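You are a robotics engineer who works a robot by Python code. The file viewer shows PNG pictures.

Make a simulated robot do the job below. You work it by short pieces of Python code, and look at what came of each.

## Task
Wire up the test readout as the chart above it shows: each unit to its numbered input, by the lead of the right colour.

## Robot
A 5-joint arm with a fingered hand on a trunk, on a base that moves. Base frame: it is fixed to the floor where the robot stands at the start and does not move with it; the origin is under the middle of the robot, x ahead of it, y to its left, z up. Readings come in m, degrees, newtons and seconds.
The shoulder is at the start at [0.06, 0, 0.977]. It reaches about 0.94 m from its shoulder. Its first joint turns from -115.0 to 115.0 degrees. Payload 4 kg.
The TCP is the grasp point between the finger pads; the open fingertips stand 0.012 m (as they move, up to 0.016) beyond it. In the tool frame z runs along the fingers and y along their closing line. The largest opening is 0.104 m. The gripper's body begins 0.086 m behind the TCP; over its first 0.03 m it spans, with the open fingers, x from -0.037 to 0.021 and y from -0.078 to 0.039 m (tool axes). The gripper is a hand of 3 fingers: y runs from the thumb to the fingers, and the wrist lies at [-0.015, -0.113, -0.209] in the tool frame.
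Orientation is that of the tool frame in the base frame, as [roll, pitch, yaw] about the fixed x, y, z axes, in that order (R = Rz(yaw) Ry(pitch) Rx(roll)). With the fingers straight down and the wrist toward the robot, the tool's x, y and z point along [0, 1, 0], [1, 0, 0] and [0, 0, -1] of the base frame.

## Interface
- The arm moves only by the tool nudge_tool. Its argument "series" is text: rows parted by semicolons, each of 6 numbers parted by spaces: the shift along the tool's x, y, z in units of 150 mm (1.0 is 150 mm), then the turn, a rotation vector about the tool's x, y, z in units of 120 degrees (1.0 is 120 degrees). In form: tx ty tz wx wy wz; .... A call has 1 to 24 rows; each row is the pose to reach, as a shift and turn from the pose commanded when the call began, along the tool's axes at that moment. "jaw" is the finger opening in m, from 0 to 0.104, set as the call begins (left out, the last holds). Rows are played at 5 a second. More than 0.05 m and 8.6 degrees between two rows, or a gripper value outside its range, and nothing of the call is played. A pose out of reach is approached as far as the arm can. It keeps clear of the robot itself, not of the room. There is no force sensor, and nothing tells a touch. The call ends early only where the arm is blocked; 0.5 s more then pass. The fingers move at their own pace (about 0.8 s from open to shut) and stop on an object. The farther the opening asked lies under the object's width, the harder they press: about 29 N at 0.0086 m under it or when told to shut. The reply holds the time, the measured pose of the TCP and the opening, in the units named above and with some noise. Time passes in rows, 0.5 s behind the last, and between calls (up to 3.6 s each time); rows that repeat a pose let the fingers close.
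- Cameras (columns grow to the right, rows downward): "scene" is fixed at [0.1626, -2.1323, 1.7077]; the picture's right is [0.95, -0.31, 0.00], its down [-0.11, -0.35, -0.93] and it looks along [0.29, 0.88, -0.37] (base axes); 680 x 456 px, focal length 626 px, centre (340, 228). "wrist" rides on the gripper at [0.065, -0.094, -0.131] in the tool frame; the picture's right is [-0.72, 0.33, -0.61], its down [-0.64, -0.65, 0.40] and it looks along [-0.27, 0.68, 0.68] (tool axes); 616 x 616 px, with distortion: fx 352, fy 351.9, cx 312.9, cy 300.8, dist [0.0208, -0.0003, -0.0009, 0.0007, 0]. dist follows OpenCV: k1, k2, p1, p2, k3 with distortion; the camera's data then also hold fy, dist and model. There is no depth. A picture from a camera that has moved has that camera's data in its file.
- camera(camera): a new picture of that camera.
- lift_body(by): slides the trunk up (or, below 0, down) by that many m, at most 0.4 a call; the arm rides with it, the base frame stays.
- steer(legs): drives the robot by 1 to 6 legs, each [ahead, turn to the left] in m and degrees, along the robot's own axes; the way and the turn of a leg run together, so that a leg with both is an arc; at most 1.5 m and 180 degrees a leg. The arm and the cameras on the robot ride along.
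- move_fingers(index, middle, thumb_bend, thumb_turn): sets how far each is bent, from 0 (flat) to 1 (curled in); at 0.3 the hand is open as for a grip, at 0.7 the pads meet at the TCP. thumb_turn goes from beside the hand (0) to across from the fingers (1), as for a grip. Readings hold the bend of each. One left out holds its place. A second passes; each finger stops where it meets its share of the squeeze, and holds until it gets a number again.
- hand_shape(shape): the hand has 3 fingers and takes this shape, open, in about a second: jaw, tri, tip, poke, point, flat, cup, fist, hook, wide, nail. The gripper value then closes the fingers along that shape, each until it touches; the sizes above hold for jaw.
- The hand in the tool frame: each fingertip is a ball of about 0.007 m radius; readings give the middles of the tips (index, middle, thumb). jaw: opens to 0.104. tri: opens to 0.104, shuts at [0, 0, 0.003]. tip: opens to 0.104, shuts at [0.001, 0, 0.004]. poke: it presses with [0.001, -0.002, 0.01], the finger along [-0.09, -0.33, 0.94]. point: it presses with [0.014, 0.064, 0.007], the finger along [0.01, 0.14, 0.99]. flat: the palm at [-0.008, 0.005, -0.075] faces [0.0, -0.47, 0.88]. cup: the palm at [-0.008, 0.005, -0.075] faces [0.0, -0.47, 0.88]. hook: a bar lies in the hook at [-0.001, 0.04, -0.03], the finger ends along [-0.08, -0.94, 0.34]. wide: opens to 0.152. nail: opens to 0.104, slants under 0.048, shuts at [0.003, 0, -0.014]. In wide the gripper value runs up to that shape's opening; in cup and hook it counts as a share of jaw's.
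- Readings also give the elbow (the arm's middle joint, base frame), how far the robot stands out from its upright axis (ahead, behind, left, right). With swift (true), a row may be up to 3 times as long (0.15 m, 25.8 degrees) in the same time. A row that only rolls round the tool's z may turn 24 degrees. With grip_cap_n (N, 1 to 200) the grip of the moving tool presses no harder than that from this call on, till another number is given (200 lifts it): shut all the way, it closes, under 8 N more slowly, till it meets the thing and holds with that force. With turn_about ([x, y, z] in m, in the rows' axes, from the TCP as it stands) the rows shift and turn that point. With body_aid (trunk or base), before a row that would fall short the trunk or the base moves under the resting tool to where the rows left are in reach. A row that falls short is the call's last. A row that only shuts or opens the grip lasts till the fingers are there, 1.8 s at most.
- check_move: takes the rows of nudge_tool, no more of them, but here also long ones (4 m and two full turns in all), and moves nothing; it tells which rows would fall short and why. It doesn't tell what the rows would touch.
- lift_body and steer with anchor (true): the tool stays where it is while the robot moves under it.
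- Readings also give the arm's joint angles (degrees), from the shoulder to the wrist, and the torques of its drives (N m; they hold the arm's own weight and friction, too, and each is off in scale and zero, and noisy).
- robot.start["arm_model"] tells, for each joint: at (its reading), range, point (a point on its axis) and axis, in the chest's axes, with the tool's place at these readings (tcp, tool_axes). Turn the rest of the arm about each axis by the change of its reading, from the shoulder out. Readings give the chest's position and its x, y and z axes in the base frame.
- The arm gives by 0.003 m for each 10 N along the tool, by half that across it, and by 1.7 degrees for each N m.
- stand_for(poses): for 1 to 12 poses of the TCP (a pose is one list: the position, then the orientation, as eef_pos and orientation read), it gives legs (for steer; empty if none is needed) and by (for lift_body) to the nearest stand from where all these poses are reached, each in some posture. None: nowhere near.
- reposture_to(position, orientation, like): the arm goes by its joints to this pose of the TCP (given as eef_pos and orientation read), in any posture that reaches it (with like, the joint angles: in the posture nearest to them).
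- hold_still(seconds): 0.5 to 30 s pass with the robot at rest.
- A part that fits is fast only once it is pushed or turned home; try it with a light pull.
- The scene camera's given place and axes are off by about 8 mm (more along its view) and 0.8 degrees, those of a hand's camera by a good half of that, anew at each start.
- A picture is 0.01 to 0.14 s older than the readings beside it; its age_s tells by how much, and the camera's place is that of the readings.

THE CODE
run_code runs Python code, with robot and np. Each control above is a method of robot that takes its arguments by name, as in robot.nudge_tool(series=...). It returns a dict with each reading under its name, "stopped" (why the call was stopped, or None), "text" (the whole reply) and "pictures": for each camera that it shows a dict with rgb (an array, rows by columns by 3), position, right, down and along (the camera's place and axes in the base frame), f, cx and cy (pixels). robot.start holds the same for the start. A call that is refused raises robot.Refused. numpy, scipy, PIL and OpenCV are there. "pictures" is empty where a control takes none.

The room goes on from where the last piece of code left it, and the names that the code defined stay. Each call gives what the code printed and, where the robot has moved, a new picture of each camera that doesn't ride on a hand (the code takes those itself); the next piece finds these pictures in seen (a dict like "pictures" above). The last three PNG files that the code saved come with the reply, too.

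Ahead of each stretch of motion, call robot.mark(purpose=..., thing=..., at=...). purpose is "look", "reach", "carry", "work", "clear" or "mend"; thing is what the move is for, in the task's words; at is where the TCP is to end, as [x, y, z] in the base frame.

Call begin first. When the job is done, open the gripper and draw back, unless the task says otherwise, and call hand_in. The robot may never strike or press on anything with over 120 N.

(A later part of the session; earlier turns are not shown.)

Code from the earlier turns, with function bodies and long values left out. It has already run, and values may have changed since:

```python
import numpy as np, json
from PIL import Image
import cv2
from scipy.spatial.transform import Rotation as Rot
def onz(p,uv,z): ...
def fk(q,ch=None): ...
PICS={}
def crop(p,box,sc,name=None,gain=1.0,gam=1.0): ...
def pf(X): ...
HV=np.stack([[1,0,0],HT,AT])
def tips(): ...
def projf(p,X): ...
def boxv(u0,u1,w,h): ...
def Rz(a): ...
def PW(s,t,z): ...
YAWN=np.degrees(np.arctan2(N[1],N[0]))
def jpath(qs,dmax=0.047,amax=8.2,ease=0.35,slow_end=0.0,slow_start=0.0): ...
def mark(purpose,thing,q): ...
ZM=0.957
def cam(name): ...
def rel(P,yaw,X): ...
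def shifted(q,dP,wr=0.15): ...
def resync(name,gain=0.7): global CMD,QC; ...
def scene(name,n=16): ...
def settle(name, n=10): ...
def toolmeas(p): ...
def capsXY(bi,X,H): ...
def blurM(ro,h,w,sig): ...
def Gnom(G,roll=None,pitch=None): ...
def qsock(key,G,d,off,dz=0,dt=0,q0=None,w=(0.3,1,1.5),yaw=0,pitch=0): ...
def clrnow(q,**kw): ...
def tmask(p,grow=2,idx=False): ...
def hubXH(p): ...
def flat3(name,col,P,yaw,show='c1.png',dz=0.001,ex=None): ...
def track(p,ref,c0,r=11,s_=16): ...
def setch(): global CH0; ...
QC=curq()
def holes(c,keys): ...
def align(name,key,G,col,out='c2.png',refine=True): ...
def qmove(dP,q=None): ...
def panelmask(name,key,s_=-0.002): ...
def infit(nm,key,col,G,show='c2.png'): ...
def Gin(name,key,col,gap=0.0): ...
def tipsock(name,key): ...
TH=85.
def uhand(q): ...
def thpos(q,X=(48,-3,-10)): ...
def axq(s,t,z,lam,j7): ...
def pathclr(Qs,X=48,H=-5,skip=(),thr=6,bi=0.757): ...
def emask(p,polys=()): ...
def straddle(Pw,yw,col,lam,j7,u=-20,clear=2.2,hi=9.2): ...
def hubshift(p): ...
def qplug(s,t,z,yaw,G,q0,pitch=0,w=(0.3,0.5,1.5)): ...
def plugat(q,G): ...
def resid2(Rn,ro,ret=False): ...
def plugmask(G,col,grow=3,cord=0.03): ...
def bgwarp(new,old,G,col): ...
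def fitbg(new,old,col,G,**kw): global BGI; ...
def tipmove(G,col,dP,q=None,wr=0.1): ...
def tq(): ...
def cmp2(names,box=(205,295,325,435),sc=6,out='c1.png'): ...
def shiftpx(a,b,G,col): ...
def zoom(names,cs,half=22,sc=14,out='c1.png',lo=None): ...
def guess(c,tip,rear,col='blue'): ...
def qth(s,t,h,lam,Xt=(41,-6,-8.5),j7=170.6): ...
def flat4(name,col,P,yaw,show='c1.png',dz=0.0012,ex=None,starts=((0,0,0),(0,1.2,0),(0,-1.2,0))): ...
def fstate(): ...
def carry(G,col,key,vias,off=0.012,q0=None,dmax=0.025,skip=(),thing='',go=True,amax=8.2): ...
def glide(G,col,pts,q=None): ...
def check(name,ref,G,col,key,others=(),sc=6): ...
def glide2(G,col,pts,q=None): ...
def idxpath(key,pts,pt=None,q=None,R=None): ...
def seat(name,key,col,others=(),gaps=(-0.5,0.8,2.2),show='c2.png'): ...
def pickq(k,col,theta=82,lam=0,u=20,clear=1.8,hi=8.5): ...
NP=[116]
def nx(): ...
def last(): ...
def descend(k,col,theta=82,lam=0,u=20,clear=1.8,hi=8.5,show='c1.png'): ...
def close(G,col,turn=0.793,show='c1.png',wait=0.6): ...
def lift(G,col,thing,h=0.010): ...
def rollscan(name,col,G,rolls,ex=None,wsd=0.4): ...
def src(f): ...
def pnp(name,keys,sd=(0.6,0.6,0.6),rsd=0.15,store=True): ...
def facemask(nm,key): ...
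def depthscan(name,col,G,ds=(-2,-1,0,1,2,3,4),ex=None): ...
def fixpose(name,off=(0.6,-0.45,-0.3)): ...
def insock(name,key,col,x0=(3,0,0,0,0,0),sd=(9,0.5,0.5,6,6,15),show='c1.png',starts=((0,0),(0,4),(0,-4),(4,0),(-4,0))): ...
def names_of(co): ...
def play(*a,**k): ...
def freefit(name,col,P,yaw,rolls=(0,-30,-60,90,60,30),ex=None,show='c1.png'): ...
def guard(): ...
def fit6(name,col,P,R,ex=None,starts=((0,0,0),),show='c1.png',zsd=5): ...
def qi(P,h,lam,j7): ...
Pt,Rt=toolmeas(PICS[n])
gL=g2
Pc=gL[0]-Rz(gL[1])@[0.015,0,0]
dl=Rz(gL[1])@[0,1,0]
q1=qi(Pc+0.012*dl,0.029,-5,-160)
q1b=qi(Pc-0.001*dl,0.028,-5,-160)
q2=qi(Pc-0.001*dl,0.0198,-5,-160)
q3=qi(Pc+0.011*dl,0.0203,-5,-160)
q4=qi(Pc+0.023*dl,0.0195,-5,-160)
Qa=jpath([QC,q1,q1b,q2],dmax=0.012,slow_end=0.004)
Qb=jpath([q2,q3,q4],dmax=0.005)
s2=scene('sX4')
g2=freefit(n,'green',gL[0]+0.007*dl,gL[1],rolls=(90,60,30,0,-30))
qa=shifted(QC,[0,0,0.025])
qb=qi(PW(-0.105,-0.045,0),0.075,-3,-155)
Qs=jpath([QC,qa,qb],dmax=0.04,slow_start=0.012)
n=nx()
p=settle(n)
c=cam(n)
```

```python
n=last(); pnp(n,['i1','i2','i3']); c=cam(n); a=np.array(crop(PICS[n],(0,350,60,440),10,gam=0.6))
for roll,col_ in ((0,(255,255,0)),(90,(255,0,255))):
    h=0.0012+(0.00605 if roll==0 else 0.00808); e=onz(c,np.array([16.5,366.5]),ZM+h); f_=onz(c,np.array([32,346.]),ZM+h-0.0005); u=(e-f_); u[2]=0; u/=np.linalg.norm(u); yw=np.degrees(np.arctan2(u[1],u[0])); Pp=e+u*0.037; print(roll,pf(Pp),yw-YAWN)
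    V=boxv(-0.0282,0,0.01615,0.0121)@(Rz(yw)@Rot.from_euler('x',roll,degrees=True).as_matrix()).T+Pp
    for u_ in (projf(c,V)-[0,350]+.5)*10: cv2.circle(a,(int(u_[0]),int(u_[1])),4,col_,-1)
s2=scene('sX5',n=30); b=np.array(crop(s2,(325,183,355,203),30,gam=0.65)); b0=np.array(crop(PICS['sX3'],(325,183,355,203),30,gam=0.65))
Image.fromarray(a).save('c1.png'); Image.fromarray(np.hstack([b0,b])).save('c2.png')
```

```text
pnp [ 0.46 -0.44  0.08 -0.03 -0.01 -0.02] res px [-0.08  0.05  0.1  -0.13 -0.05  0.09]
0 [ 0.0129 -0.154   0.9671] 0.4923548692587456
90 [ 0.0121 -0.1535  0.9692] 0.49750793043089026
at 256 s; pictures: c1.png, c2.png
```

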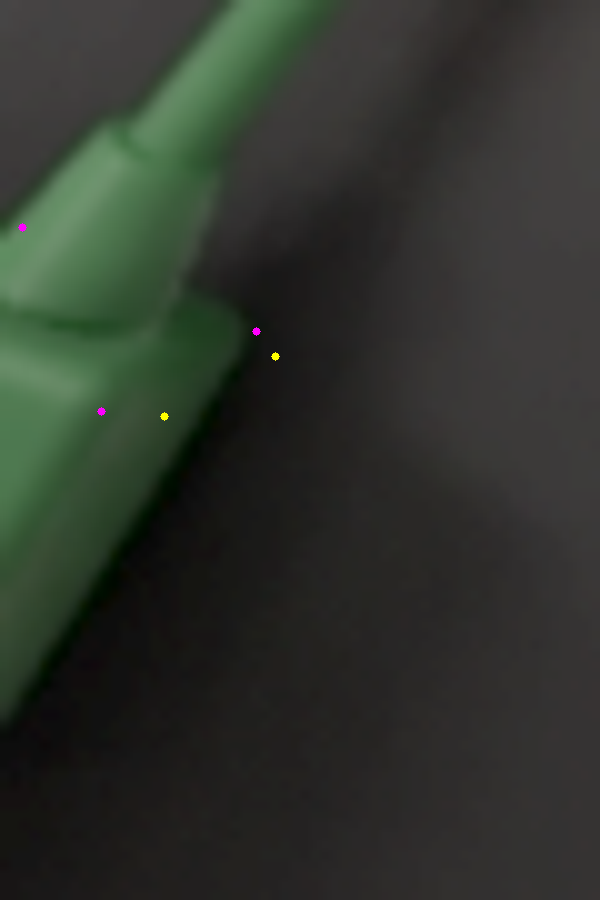

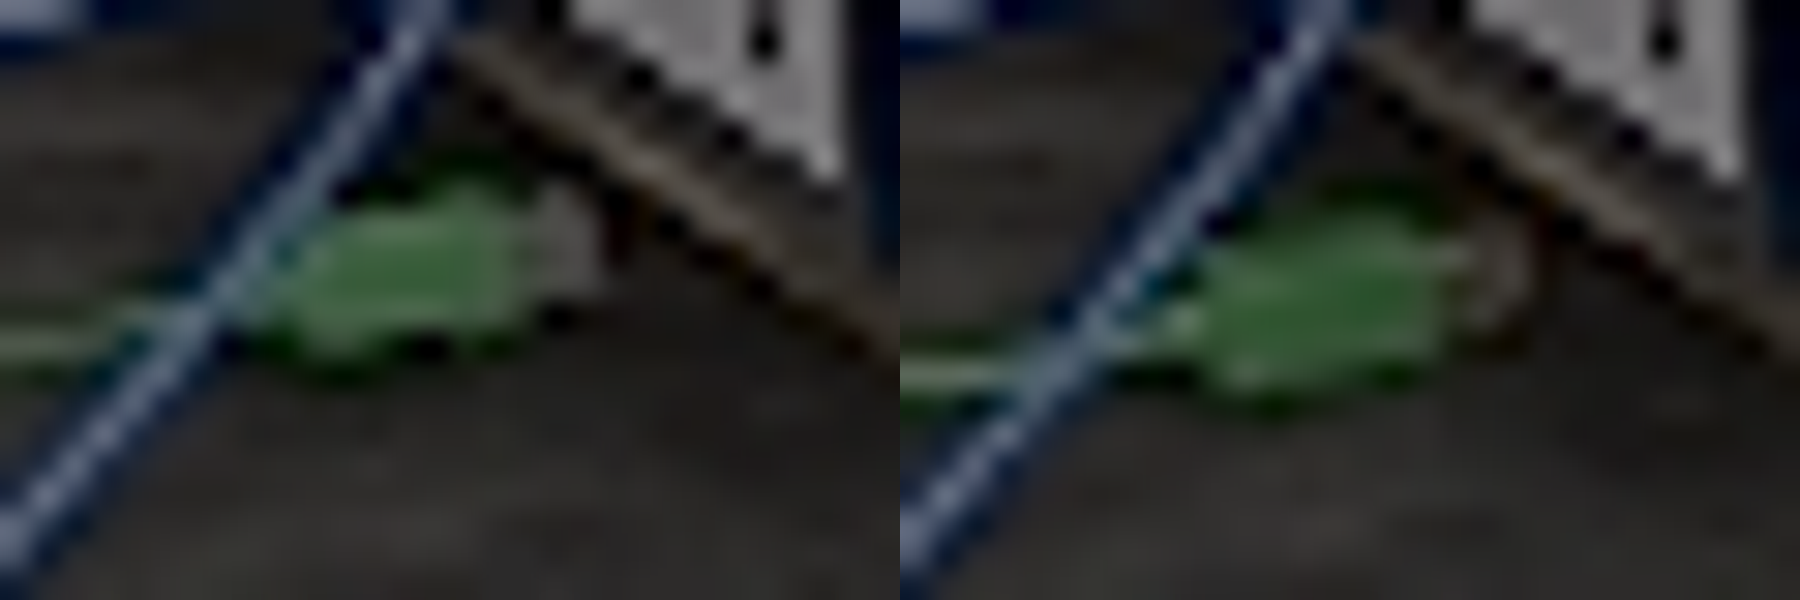

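```python
HUE={'green':(60,14),'blue':(108,10),'yellow':(24,6),'red':(1,6),'pink':(168,9),'orange':(13,5),'purple':(138,10)}
def cmask(p,col):
    hsv=cv2.cvtColor(cv2.GaussianBlur(p['rgb'],(0,0),0.6),cv2.COLOR_RGB2HSV).astype(int)
    if col=='white': return ((hsv[...,1]<40)&(hsv[...,2]>120)).astype(np.uint8)
    h0,dh=HUE[col]; return ((np.abs((hsv[...,0]-h0+90)%180-90)<=dh)&(hsv[...,1]>(60 if col in('pink','green') else 90))&(hsv[...,2]>22)).astype(np.uint8)
def cordpts(name,col,box=None,step=10):
    from scipy.ndimage import distance_transform_edt
    m=cmask(PICS[name],col); dt=distance_transform_edt(m); yy,xx=np.nonzero(m); Pm=np.stack([xx,yy],1).astype(float); out=[]
    for i in np.argsort(-dt[yy,xx]):
        if dt[yy[i],xx[i]]<1.5: break
        if all(np.linalg.norm(Pm[i]-o)>step for o in out): out.append(Pm[np.linalg.norm(Pm-Pm[i],axis=1)<step*0.9].mean(0))
    return np.array(out)
def cord3d(a,b,col,hs=np.arange(0.0,0.03,0.0005)):
    from scipy.ndimage import distance_transform_edt,map_coordinates,gaussian_filter
    ca,cb=cam(a),cam(b); sb=gaussian_filter(cmask(PICS[b],col).astype(float),3); out=[]
    for uv in cordpts(a,col):
        X=np.array([onz(ca,uv,ZM+h) for h in hs]); u2=projf(cb,X); v=map_coordinates(sb,[u2[:,1],u2[:,0]],order=1)
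        i=v.argmax(); out.append(np.r_[pf(X[i])[:2]*1000,hs[i]*1000,v[i],v[i]-min(v[0],v[-1]),pf(onz(ca,uv,ZM+0.0035))[:2]*1000])
    o=np.array(out); return o[np.argsort(o[:,-1])]
np.set_printoptions(suppress=True,linewidth=160)
o=cord3d('w%d'%(NP[0]-1),last(),'green'); print(o.round(1)[:30])
c=cam(last()); o2=np.array([pf(onz(c,uv,ZM+0.0035))[:2]*1000 for uv in cordpts(last(),'green')]); print(o2[np.argsort(o2[:,1])].round(1).tolist())
```

```text
[[-101.3  -20.    14.5    0.     0.  -103.2  -28.3]
 [ -98.7  -18.8   10.     0.1    0.1  -99.7  -23.5]
 [ -96.6  -17.7    6.     0.3    0.3  -96.9  -19.5]
 [ -94.2  -16.6    3.     0.6    0.6  -94.2  -16.3]
 [ -91.4  -14.8    0.5    0.8    0.8  -91.1  -12.8]
 [ -89.   -12.     0.     0.8    0.8  -88.6   -9.7]
 [ -85.5   -9.4    0.5    0.9    0.9  -85.3   -7.5]
 [ -81.4   -5.6    1.5    0.8    0.8  -81.3   -4.4]
 [ -77.6   -2.3    2.5    0.9    0.9  -77.5   -1.7]
 [ -73.3    1.7    3.5    0.8    0.8  -73.3    1.7]
 [ -70.     4.5    4.     0.8    0.8  -70.     4.2]
 [ -67.7    7.2    3.     0.8    0.8  -67.7    7.5]
 [ -65.    10.1    2.5    0.8    0.8  -65.1   10.6]
 [ -62.5   13.4    2.5    0.8    0.8  -62.6   13.9]
 [ -59.3   16.8    1.5    0.8    0.8  -59.5   17.8]
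 [ -56.6   20.4    1.5    0.8    0.8  -56.7   21.4]
 [ -53.8   23.9    1.     0.8    0.8  -54.1   25. ]
 [ -51.3   27.6    2.5    0.8    0.8  -51.4   28. ]
 [ -50.    30.1    0.5    0.8    0.8  -50.3   31.4]
 [ -47.    35.5    0.     0.8    0.8  -47.5   36.8]
 [ -45.2   39.3    0.     0.8    0.8  -45.7   40.6]
 [ -43.2   43.6    0.     0.7    0.7  -43.8   44.8]
 [ -40.2   50.2    0.     0.8    0.7  -40.8   51.2]
 [ -38.5   54.2    0.     0.8    0.5  -39.2   55.2]
 [ -36.9   58.8    0.     0.8    0.3  -37.6   59.7]
 [ -35.1   64.9    0.     0.7    0.   -35.9   65.6]
 [ -40.3   75.4   29.     0.8    0.1  -34.8   70.6]
 [ -39.9   78.3   27.5    0.8    0.2  -34.8   74.3]
 [ -37.8   80.9   22.     0.8    0.2  -33.7   78.3]
 [ -36.3   85.4   17.     0.8    0.4  -33.2   83.8]]
[[-33.9, -156.1], [-21.2, -156.1], [-28.9, -155.9], [-38.6, -155.5], [-16.1, -155.5], [-44.0, -155.2], [-52.7, -154.7], [-10.6, -154.3], [-60.4, -154.0], [-67.5, -153.3], [-75.3, -152.5], [-82.1, -151.5], [-6.0, -151.4], [-13.1, -151.1], [-87.8, -150.6], [-93.6, -149.9], [-1.7, -149.0], [-103.6, -147.9], [1.1, -147.8], [-109.4, -146.6], [-114.9, -145.2], [-124.0, -142.5], [-132.1, -138.6], [-141.0, -132.2], [-145.0, -127.9], [-150.0, -118.6], [-150.8, -112.6], [-150.1, -105.9], [-147.2, -95.9], [-144.7, -89.7], [-140.1, -80.5], [-134.8, -70.9], [-130.9, -63.7], [-91.6, -16.2], [-86.8, -11.2], [-77.9, -2.9], [-72.8, 2.0], [-67.7, 7.2], [-62.2, 13.3], [-57.4, 19.2], [-51.4, 27.4], [-47.0, 34.6], [-40.6, 47.7], [-37.5, 55.1], [-34.9, 63.1], [-33.1, 71.7], [-31.7, 83.1], [-31.4, 91.9], [-32.0, 101.2], [-34.2, 112.7], [-39.1, 124.9], [-43.6, 132.6], [-48.5, 139.8], [-55.4, 148.3], [-72.3, 155.7], [-62.9, 156.4], [-76.4, 161.9], [-69.1, 163.0], [-74.3, 171.1], [-82.7, 171.5], [-66.7, 172.7], [-78.9, 179.9], [-72.0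, 181.4], [-84.9, 182.6], [-78.3, 188.2]]
at 256 s; pictures: none, as the robot has not moved
```

```python
resync(last(),0.5); Pc=PW(-0.0876,-0.0112,0); dl=Rz(YAWN+134)@[1,0,0]
q1=qi(Pc-0.0022*dl,0.022,-7,-155); q2=qi(Pc-0.0022*dl,0.0096,-7,-155); q3=qi(Pc+0.0066*dl,0.0096,-7,-155); q4=qi(Pc+0.0066*dl,0.03,-7,-155)
Qa=jpath([QC,q1,q2],dmax=0.025,slow_end=0.003); Qb=jpath([q2,q3],dmax=0.003); print(len(Qa),len(Qb),pathclr(Qa+Qb,40,-2,thr=8))
mark('mend','green lead, rolled flat by its cord',q3); play(Qa+Qb); print(tq(),fstate())
n=nx(); p=settle(n); crop(p,(0,0,616,616),1.6,'c2.png',gam=0.65); s2=scene('sX4'); crop(s2,(265,150,365,215),12,'c3.png',gam=0.65)
```

```text
6 4 [(1.9, 'th1', 'mat', 5), (3.4, 'idx1', 'mat', 5), (6.6, 'idx2', 'mat', 5)]
t 258.4 rows 10 stopped None | err mm [-0.6 -0.3 -0.2] deg [-0.03 -0.03 -0.03] | q [ -20.7   55.9   76.    55.1 -154.9] gap 0.0214
[  0.44 -23.18  -5.97  -0.18  -0.13] ([0.75, 1.0, 0.79, 0.75], [[4.9, -1.4, -6.2], [41.6, -0.4, -6.2]])
settled after 4
at 258 s; pictures: scene, c2.png, c3.png
```

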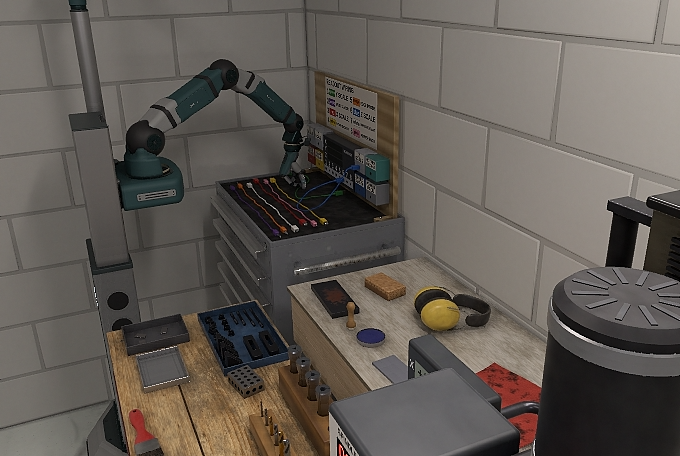

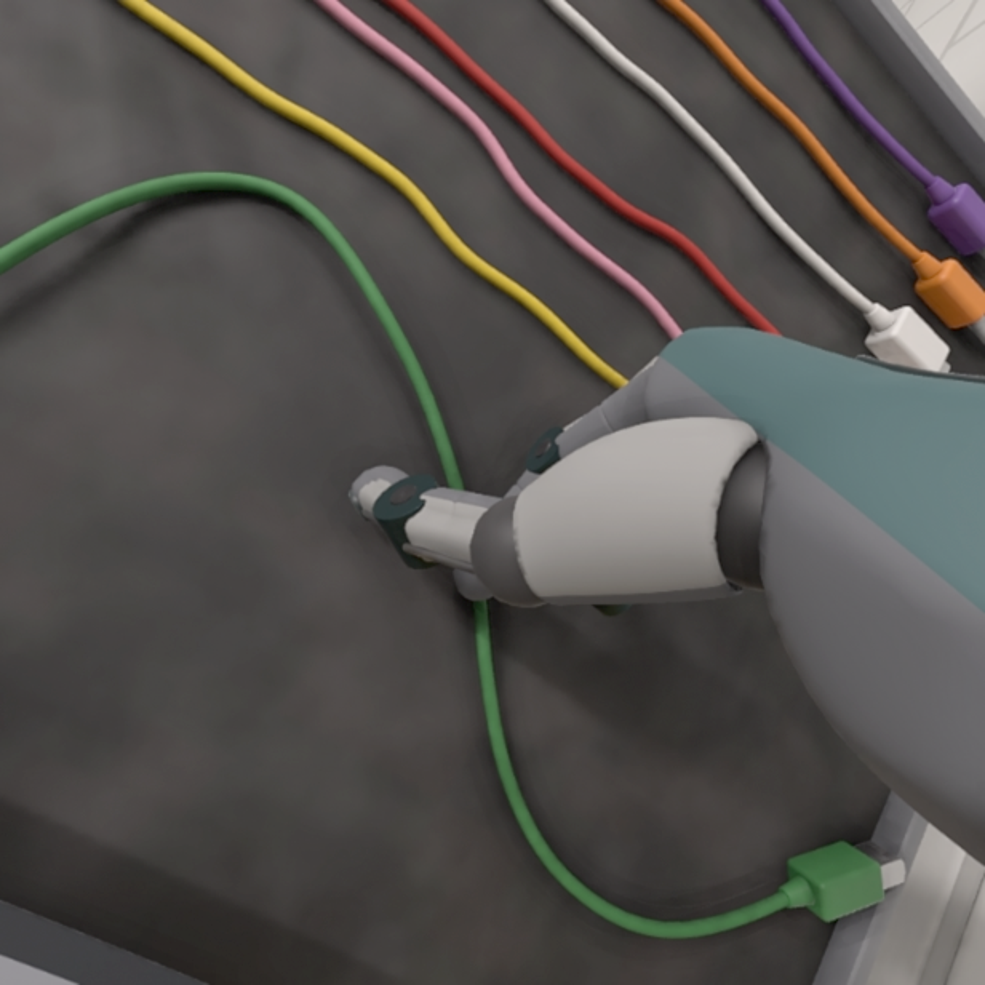

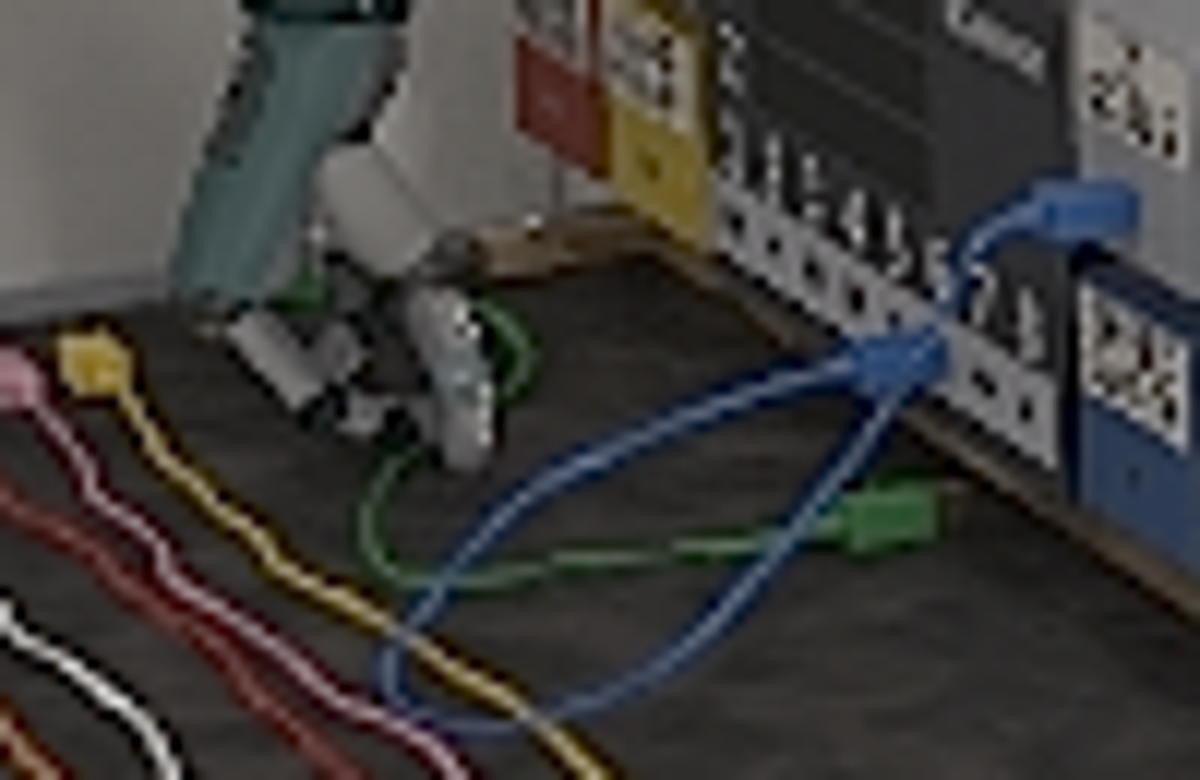

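```python
n=last(); c=cam(n); o3=np.array([pf(onz(c,uv,ZM+0.0035))[:2]*1000 for uv in cordpts(n,'green')]); o3=o3[np.argsort(o3[:,1])]
e1=np.array([np.cos(np.radians(44)),np.sin(np.radians(44))]); e2=np.array([-e1[1],e1[0]]); O=np.array([-87.6,-11.2])
print('before',[(round((p_-O)@e1),round((p_-O)@e2,1)) for p_ in o2[np.argsort(o2[:,1])] if abs((p_-O)@e1)<90 and abs((p_-O)@e2)<40])
print('after',[(round((p_-O)@e1),round((p_-O)@e2,1)) for p_ in o3 if abs((p_-O)@e1)<90 and abs((p_-O)@e2)<40])
Pt,Rt=toolmeas(PICS[n]); it=Pt+Rt@tips()[0]; print('index',(pf(it)[:2]*1000-O)@e1,(pf(it)[:2]*1000-O)@e2,(it[2]-ZM)*1000)
g3=freefit(n,'green',PW(-0.086,0.178,0),YAWN+128,rolls=(90,60)); crop(PICS[n],(240,290,340,410),8,'c2.png',gam=0.6)
```

```text
before [(-86, np.float64(-13.3)), (-75, np.float64(-10.1)), (-68, np.float64(-7.7)), (-6, np.float64(-0.8)), (1, np.float64(-0.6)), (13, np.float64(-0.8)), (20, np.float64(-0.8)), (27, np.float64(-0.6)), (35, np.float64(0.0)), (43, np.float64(0.8)), (53, np.float64(2.6)), (61, np.float64(4.7)), (75, np.float64(9.7)), (82, np.float64(12.9)), (90, np.float64(16.9))]
after [(-88, np.float64(-10.4)), (-83, np.float64(-8.3)), (-79, np.float64(-6.6)), (-73, np.float64(-4.2)), (-68, np.float64(-2.6)), (-60, np.float64(-0.2)), (-55, np.float64(1.2)), (-46, np.float64(3.0)), (-41, np.float64(4.0)), (-36, np.float64(4.8)), (-30, np.float64(5.8)), (11, np.float64(8.4)), (15, np.float64(7.8)), (19, np.float64(7.0)), (24, np.float64(6.7)), (31, np.float64(6.6)), (37, np.float64(6.6)), (42, np.float64(6.6)), (47, np.float64(6.7)), (52, np.float64(6.9)), (58, np.float64(7.6)), (63, np.float64(8.4)), (71, np.float64(10.1)), (77, np.float64(11.8)), (82, np.float64(13.6)), (89, np.float64(16.3))]
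index -0.06515238452419007 6.694518914371733 10.798887851467542
[-0.0855  0.1769  0.9692] yaw 128.8 roll 89.0 rms 10.68
[-0.0855  0.1769  0.9693] yaw 128.8 roll 88.7 rms 10.69
at 258 s; pictures: c1.png, c2.png
```

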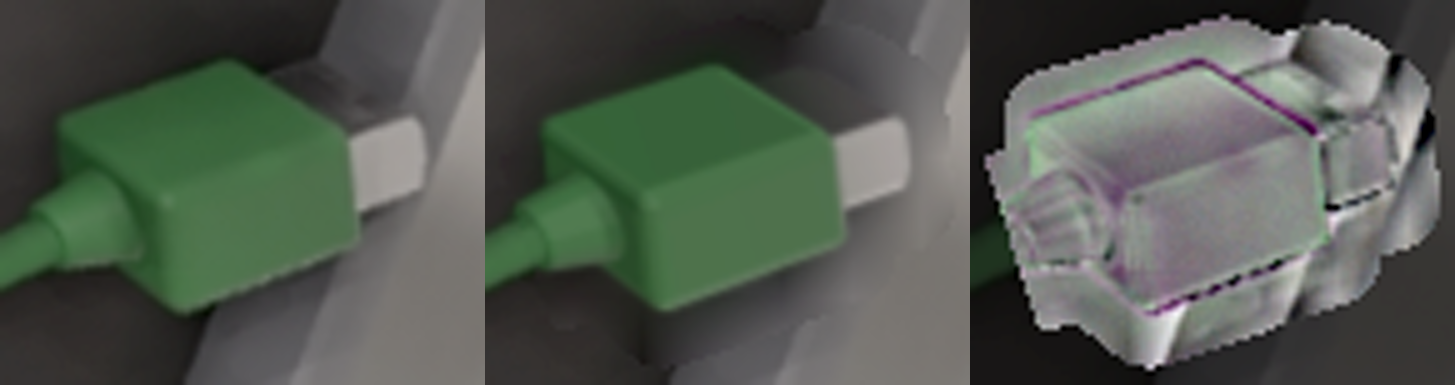

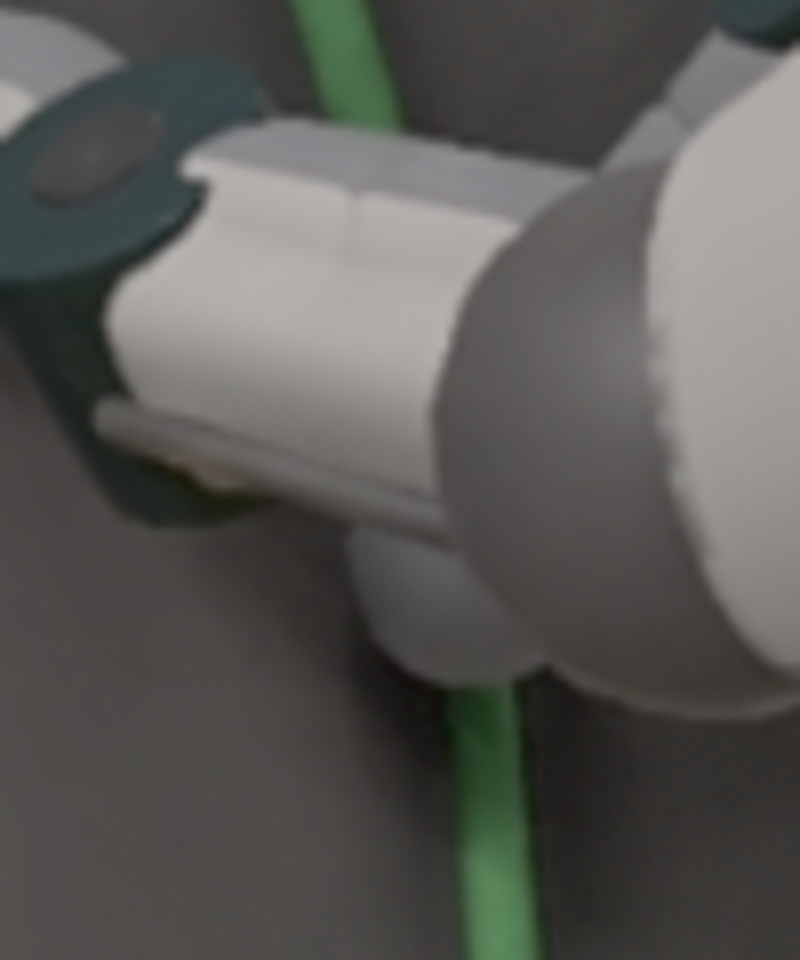

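```python
print(TH); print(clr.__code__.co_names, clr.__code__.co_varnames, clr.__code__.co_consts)
for s_,t_,j7 in ((-0.075,-0.1525,-160),(-0.1,-0.1485,-160),(-0.1,-0.1485,-135),(-0.075,-0.1525,-135)):
    q=qi(PW(s_,t_,0),0.0096,-7,j7); Pq,Rq=fk(q); print(s_,j7,'thumb',pf(Pq+Rq@tips()[2]).round(3),pathclr([q],41,-1,thr=20))
c=cam('w%d'%(NP[0]-1)); 
# blue leg in 3D from the wrist and scene pictures
s2=scene('sX5'); PICS['sc']=s2
from scipy.ndimage import gaussian_filter,map_coordinates
sb=gaussian_filter(cmask(s2,'blue').astype(float),0.8); hs=np.arange(0,0.09,0.001); BL=[]
for uv in cordpts('w%d'%(NP[0]-1),'blue',step=14):
    X=np.array([onz(c,uv,ZM+h) for h in hs]); u2=projf(s2,X); v=map_coordinates(sb,[u2[:,1],u2[:,0]],order=1); i=v.argmax(); BL.append(np.r_[pf(X[i])[:2]*1000,hs[i]*1000,v[i]])
print(np.array(BL).round(1))
```

```text
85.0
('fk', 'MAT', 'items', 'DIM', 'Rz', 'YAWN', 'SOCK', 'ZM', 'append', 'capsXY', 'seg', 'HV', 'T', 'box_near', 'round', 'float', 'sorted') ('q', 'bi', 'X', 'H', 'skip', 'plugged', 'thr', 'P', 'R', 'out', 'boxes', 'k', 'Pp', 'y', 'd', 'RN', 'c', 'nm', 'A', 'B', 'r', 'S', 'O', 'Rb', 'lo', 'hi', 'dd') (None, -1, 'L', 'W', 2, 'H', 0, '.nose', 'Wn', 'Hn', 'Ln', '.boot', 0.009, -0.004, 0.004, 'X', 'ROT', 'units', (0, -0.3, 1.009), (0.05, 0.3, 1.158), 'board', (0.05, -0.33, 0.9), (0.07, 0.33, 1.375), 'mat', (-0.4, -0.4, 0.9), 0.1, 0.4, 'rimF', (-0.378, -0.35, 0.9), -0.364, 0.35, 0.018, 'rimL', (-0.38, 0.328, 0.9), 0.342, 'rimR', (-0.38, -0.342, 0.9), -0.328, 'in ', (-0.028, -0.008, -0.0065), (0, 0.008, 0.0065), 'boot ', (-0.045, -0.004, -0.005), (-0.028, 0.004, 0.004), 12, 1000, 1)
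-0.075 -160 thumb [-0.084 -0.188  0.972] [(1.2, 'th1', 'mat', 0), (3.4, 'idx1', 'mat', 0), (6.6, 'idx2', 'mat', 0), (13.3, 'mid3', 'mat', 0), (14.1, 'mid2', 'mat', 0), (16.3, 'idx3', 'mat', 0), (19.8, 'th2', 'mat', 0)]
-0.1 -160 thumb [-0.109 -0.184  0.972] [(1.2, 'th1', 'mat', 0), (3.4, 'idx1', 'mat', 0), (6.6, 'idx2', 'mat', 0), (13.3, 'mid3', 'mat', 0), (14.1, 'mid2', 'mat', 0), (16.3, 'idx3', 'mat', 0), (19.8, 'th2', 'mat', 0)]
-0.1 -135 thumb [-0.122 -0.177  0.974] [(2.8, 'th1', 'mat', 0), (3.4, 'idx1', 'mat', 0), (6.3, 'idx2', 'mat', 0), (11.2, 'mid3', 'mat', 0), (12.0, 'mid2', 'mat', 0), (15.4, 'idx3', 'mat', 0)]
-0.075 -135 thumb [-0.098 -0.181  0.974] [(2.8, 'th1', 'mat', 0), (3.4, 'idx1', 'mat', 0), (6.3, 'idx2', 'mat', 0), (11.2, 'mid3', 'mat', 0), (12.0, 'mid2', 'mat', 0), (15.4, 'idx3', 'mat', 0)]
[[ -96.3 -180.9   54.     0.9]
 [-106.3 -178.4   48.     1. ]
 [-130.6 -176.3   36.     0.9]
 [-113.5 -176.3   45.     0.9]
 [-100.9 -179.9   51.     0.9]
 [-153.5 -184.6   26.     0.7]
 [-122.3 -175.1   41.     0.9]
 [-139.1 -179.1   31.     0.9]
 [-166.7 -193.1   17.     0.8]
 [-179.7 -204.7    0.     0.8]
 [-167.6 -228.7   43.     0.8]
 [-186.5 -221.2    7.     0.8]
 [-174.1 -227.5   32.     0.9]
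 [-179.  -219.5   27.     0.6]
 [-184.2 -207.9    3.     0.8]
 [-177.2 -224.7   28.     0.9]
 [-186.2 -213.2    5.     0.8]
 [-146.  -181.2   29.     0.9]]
at 258 s; pictures: none, as the robot has not moved
```

```python
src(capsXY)
for X_ in (41,22): print(X_,[(nm,np.round(A,0).tolist(),np.round(B,0).tolist(),r_) for nm,A,B,r_ in capsXY(0.757,X_,-2)])
CORD={'blue i6':np.array([PW(a/1000,b/1000,ZM+h/1000) for a,b,h in ((-37,-190,70),(-65,-186,65),(-96,-181,54),(-114,-176,45),(-131,-176,36),(-154,-185,26),(-167,-193,17),(-184,-208,6))])}
```

```text
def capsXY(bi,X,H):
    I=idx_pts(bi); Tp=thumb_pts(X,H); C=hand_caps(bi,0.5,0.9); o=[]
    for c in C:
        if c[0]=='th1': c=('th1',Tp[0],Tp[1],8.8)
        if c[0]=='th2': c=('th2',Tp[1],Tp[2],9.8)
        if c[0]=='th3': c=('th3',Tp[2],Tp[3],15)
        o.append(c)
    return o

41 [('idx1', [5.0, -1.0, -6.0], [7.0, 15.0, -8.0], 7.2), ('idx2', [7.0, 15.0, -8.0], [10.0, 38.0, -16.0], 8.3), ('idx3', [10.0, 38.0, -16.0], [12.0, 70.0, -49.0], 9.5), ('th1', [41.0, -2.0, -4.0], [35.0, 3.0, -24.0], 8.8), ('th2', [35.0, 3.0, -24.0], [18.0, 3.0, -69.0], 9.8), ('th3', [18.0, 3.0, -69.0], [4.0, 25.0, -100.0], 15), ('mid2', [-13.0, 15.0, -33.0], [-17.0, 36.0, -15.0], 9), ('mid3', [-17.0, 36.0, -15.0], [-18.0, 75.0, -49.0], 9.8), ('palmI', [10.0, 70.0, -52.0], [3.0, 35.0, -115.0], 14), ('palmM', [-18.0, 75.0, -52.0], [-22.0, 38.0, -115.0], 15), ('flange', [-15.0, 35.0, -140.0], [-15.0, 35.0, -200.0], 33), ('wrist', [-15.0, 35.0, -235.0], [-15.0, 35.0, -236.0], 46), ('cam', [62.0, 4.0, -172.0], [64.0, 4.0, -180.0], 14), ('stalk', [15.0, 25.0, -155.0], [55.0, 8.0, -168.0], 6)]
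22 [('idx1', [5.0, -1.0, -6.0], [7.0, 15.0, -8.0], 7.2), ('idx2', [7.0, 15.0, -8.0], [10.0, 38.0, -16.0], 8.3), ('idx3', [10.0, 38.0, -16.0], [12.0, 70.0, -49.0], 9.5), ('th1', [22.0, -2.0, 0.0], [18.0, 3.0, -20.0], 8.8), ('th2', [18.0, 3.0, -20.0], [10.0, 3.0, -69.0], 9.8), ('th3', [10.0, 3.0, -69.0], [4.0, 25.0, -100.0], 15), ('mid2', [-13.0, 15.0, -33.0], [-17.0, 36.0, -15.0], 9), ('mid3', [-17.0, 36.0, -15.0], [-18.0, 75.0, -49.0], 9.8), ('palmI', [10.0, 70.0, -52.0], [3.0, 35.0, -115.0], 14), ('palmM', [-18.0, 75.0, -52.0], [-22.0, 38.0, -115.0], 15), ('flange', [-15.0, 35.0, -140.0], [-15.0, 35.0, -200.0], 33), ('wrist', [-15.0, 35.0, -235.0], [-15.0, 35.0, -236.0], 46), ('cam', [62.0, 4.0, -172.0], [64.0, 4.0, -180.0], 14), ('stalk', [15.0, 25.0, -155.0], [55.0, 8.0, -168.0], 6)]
at 258 s; pictures: none, as the robot has not moved
```

```python
def segd(A,B,Pl):
    u=np.linspace(0,1,14)[:,None]; Pa=A+(B-A)*u; Pb=np.vstack([Pl[i]+(Pl[i+1]-Pl[i])*u for i in range(len(Pl)-1)]); return np.linalg.norm(Pa[:,None]-Pb[None],axis=2).min()
def cordclr(Qs,X=41,H=-2,thr=10,bi=0.757,keys=None):
    w={}
    for i,q in enumerate(Qs):
        P,R=fk(q)
        for nm,A,B,r in capsXY(bi,X,H):
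            A_,B_=P+R@HV.T@np.array(A)/1000,P+R@HV.T@np.array(B)/1000
            for k,Pl in CORD.items():
                if keys and k not in keys: continue
                d=segd(A_,B_,Pl)*1000-r-2.3
                if d<thr and ((nm,k) not in w or d<w[(nm,k)][0]): w[(nm,k)]=(round(float(d),1),i)
    return sorted([(v[0],k[0],k[1],v[1]) for k,v in w.items()])
for s_,j7 in ((-0.06,-168),(-0.07,-168),(-0.08,-168),(-0.06,-160)):
    q=qi(PW(s_,-0.152,0),0.0096,-7,j7); print(s_,j7,cordclr([q]),pathclr([q],41,-1,thr=15))
resync(last(),0.5); qa=shifted(QC,[0,0,0.014]); qb=qi(PW(-0.066,-0.105,0),0.026,-5,-166); Qs=jpath([QC,qa,qb],dmax=0.03,slow_start=0.008); print(len(Qs),cordclr(Qs),pathclr(Qs[1:],41,-1,thr=8))
mark('mend','green lead plug under the readout',qb); play(Qs); n=nx(); p=settle(n); crop(p,(0,0,616,616),1.6,'c2.png',gam=0.65)
gR=freefit(n,'green',PW(0.012,-0.154,0),YAWN+0.5,rolls=(90,60,0))
c=cam(n); o3=np.array([pf(onz(c,uv,ZM+0.007))[:2]*1000 for uv in cordpts(n,'green')]); print(o3[(o3[:,1]<-130)&(o3[:,0]<-25)].round(1).tolist())
```

```text
-0.06 -168 [(5.9, 'th2', 'blue i6', 0), (6.8, 'th3', 'blue i6', 0)] [(0.7, 'th1', 'mat', 0), (3.4, 'idx1', 'mat', 0), (6.7, 'idx2', 'mat', 0), (10.1, 'th3', 'boot i6', 0), (13.2, 'th2', 'boot i6', 0), (13.8, 'mid3', 'mat', 0), (14.6, 'mid2', 'mat', 0)]
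-0.07 -168 [(3.1, 'th2', 'blue i6', 0), (6.3, 'th3', 'blue i6', 0)] [(0.7, 'th1', 'mat', 0), (3.4, 'idx1', 'mat', 0), (6.7, 'idx2', 'mat', 0), (13.8, 'mid3', 'mat', 0), (14.6, 'mid2', 'mat', 0)]
-0.08 -168 [(0.3, 'th2', 'blue i6', 0), (6.7, 'th3', 'blue i6', 0)] [(0.7, 'th1', 'mat', 0), (3.4, 'idx1', 'mat', 0), (6.7, 'idx2', 'mat', 0), (13.8, 'mid3', 'mat', 0), (14.6, 'mid2', 'mat', 0)]
-0.06 -160 [(5.9, 'th2', 'blue i6', 0), (7.6, 'th3', 'blue i6', 0)] [(1.2, 'th1', 'mat', 0), (3.4, 'idx1', 'mat', 0), (6.6, 'idx2', 'mat', 0), (11.7, 'th3', 'boot i6', 0), (13.3, 'mid3', 'mat', 0), (14.1, 'mid2', 'mat', 0)]
6 [] []
t 260.0 rows 6 stopped None | err mm [-1.1 -0.3 -0.3] deg [-0.03  0.17 -0.15] | q [ -10.2   52.7   79.2   53.3 -165.9] gap 0.0212
settled after 9
[ 0.0101 -0.1512  0.9674] yaw 3.9 roll 2.0 rms 10.07
[ 0.0091 -0.1512  0.9694] yaw 3.6 roll 85.9 rms 10.34
[ 0.0091 -0.1512  0.9694] yaw 3.7 roll 86.0 rms 10.35
[[-31.7, -153.4], [-103.3, -146.0], [-52.6, -152.5], [-67.1, -151.3], [-45.9, -153.0], [-60.9, -151.8], [-79.1, -149.9], [-38.6, -153.2], [-108.8, -144.9], [-97.8, -147.1], [-86.1, -148.9], [-73.0, -150.8], [-138.0, -133.5], [-131.4, -137.9], [-125.7, -140.6], [-118.1, -143.1], [-92.5, -148.0]]
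at 260 s; pictures: scene, c2.png, c1.png
```

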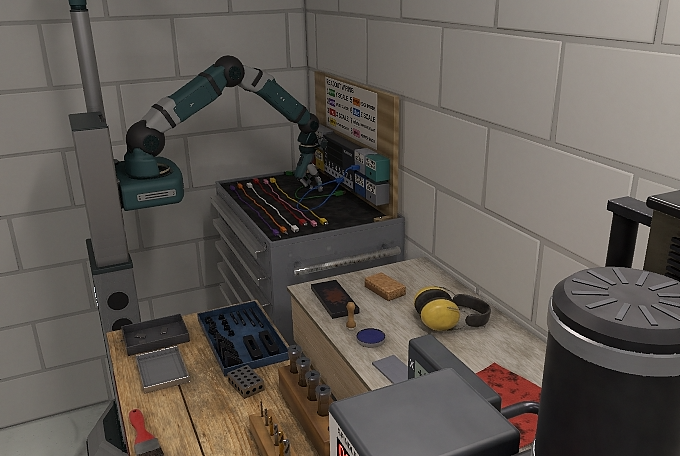

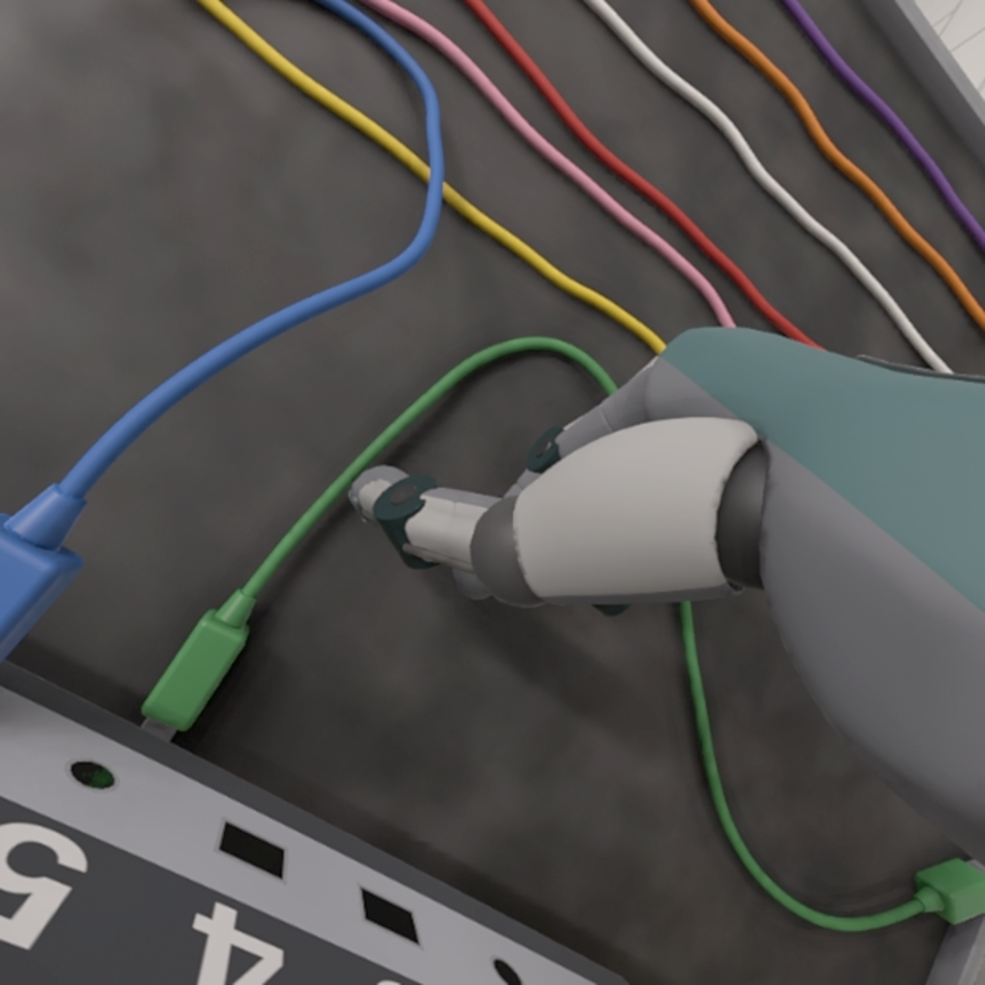

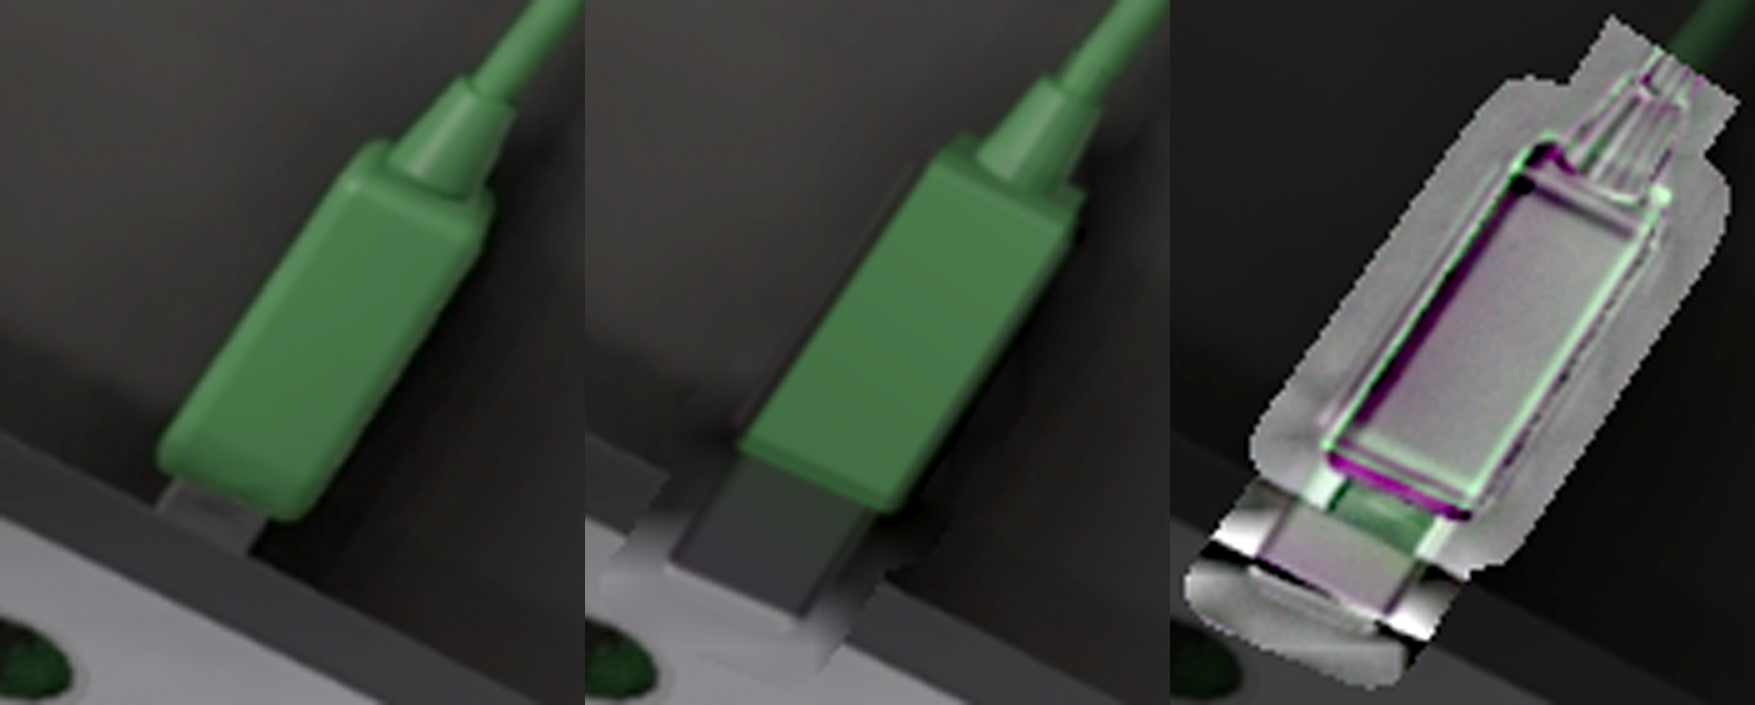

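```python
resync(last(),0.5); lam=-4; j7=-166
q1=qi(PW(-0.058,-0.152,0),0.022,lam,j7); q2=qi(PW(-0.058,-0.152,0),0.0096,lam,j7); q3=qi(PW(-0.082,-0.141,0),0.0096,lam,j7); q4=qi(PW(-0.103,-0.118,0),0.0096,lam,j7); q5=qi(PW(-0.098,-0.112,0),0.03,lam,j7)
Qa=jpath([QC,q1,q2],dmax=0.02,slow_end=0.003); Qb=jpath([q2,q3,q4],dmax=0.012,slow_end=0.006); Qc=jpath([q4,q5],dmax=0.012); print(len(Qa),len(Qb),cordclr(Qa+Qb+Qc),pathclr(Qa+Qb+Qc,41,-1,thr=8))
mark('mend','green lead plug, pulled out by its cord',q4); play(Qa+Qb+Qc); print(tq(),fstate())
n=nx(); p=settle(n); crop(p,(0,0,616,616),1.6,'c2.png',gam=0.65)
```

```text
6 7 [(3.2, 'th2', 'blue i6', 3), (6.5, 'th3', 'blue i6', 5)] [(0.3, 'th1', 'mat', 5), (3.4, 'idx1', 'mat', 5), (5.8, 'idx2', 'mat', 6)]
t 263.7 rows 16 stopped None | err mm [ 1.  -0.5  1.3] deg [ 0.14 -0.33  0.13] | q [ -10.1   47.1   89.6   47.  -166.2] gap 0.0212
[  0.94 -20.78  -6.08  -0.31  -0.17] ([0.75, 1.0, 0.79, 0.75], [[5.0, -1.0, -6.0], [41.6, -0.4, -6.2]])
at 264 s; pictures: scene, c2.png
```

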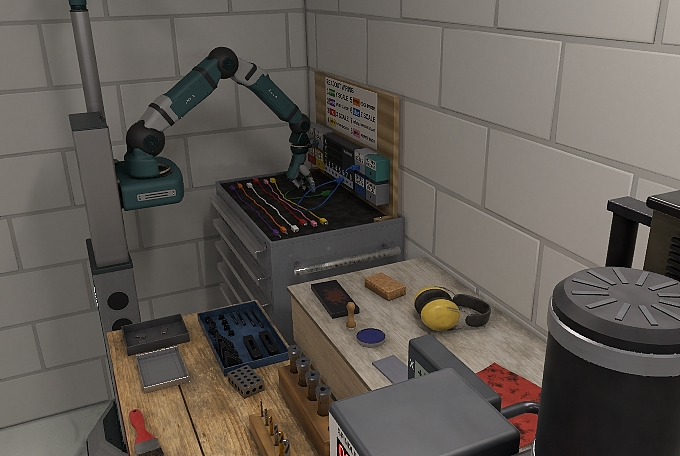

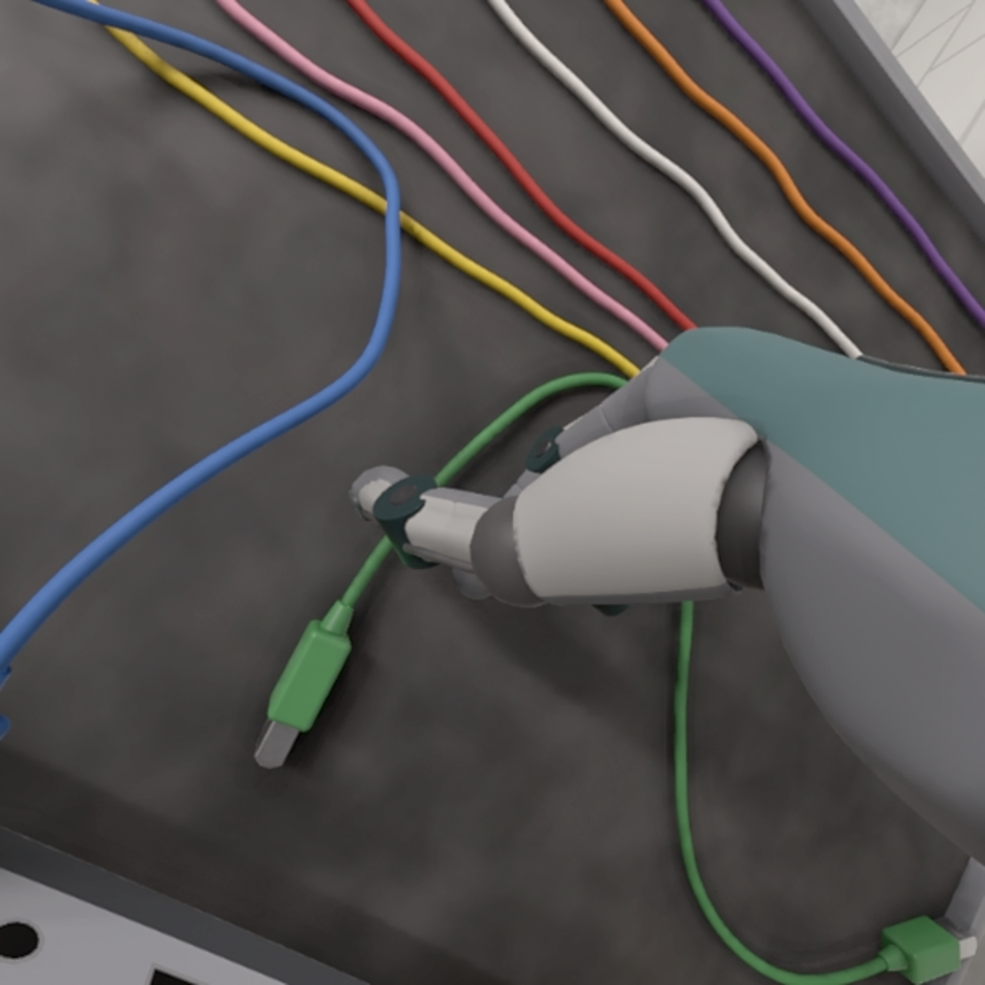

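```python
n=last(); c=cam(n); a_=onz(c,np.array([290,722])/1.6,ZM+0.016); b_=onz(c,np.array([335,622])/1.6,ZM+0.014)
gR=freefit(n,'green',a_,np.degrees(np.arctan2(*(a_-b_)[[1,0]])),rolls=(90,70,110))
PRg,RRg=fit6(n,'green',gR[0],Rz(gR[1]),starts=((90,0,0),),show=None,zsd=20)
```

```text
[-0.0305 -0.1299  0.9694] yaw 8.7 roll 86.4 rms 8.55
[-0.0305 -0.1299  0.9694] yaw 8.7 roll 86.4 rms 8.55
[-0.0309 -0.1289  0.9701] yaw 10.7 roll 106.7 rms 9.40
[-0.0312 -0.1304  0.9721] h 12.2 [ 8.7 -0.1 87.4] rms 8.75
at 264 s; pictures: c1.png
```

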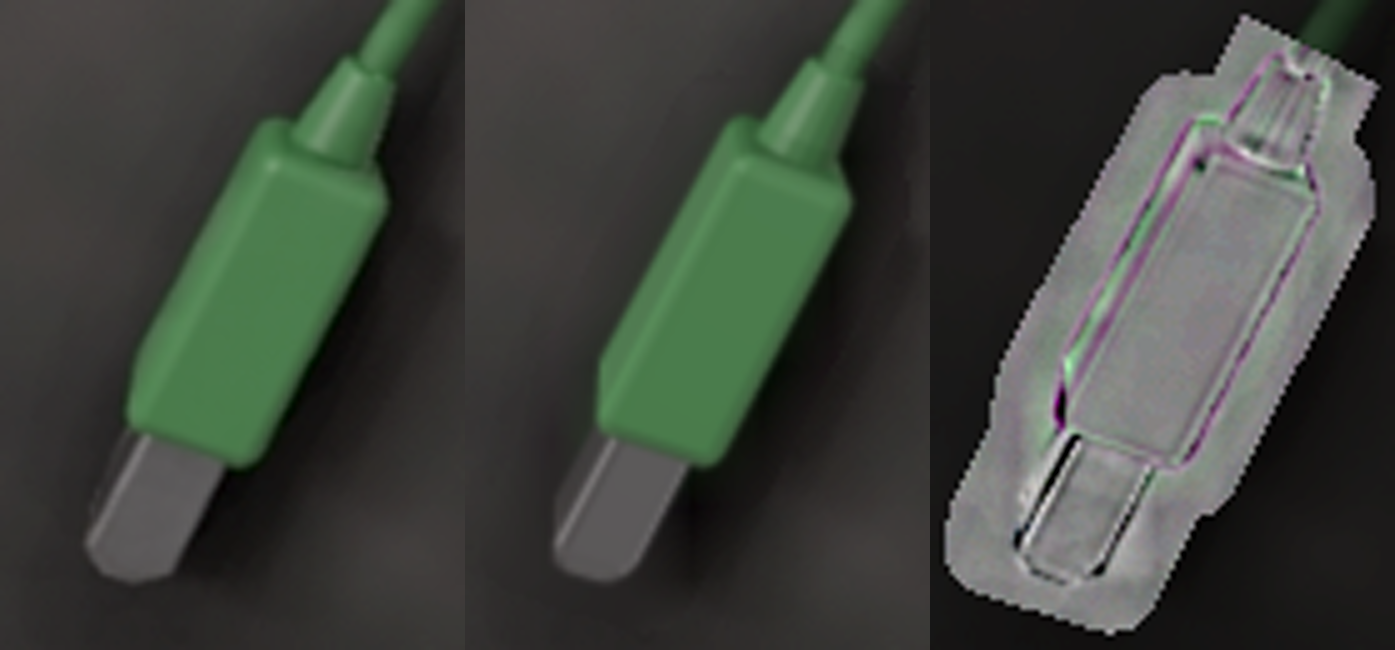

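```python
resync(last(),0.5); Rg=Rz(gR[1]); lam=0; j7=-170
def qv(u,v,h): return qi(gR[0]+Rg@[u/1000,v/1000,0],h/1000,lam,j7)
q1=qv(-20,4.6,30); q2=qv(-20,4.6,21.6); arc=[qv(-20,9.7,21.0),qv(-20,16,19.3),qv(-20,22.4,16.4),qv(-20,29,12.5)]
Qa=jpath([QC,q1,q2],dmax=0.02,slow_end=0.003); Qb=jpath([q2]+arc,dmax=0.0045); print(len(Qa),len(Qb),cordclr(Qa+Qb),pathclr(Qa+Qb,41,-1,thr=8))
mark('mend','green lead plug, tipped flat',arc[-1]); play(Qa+Qb[:3]); print(tq(),fstate())
n=nx(); p=settle(n); crop(p,(150,230,400,480),4,'c2.png',gam=0.65); REST=Qb[3:]
```

```text
6 7 [] [(2.6, 'th1', 'mat', 12), (6.3, 'idx1', 'mat', 12), (7.6, 'idx2', 'mat', 12)]
t 266.0 rows 9 stopped None | err mm [0.4 0.1 2.6] deg [ 0.   0.  -0.1] | q [  -8.6   51.9   81.9   46.2 -170. ] gap 0.0211
[  2.41 -18.77  -3.95   0.29  -0.12] ([0.75, 1.0, 0.79, 0.75], [[5.9, 0.7, -5.4], [41.6, -0.4, -6.2]])
settled after 4
at 266 s; pictures: scene, c2.png
```

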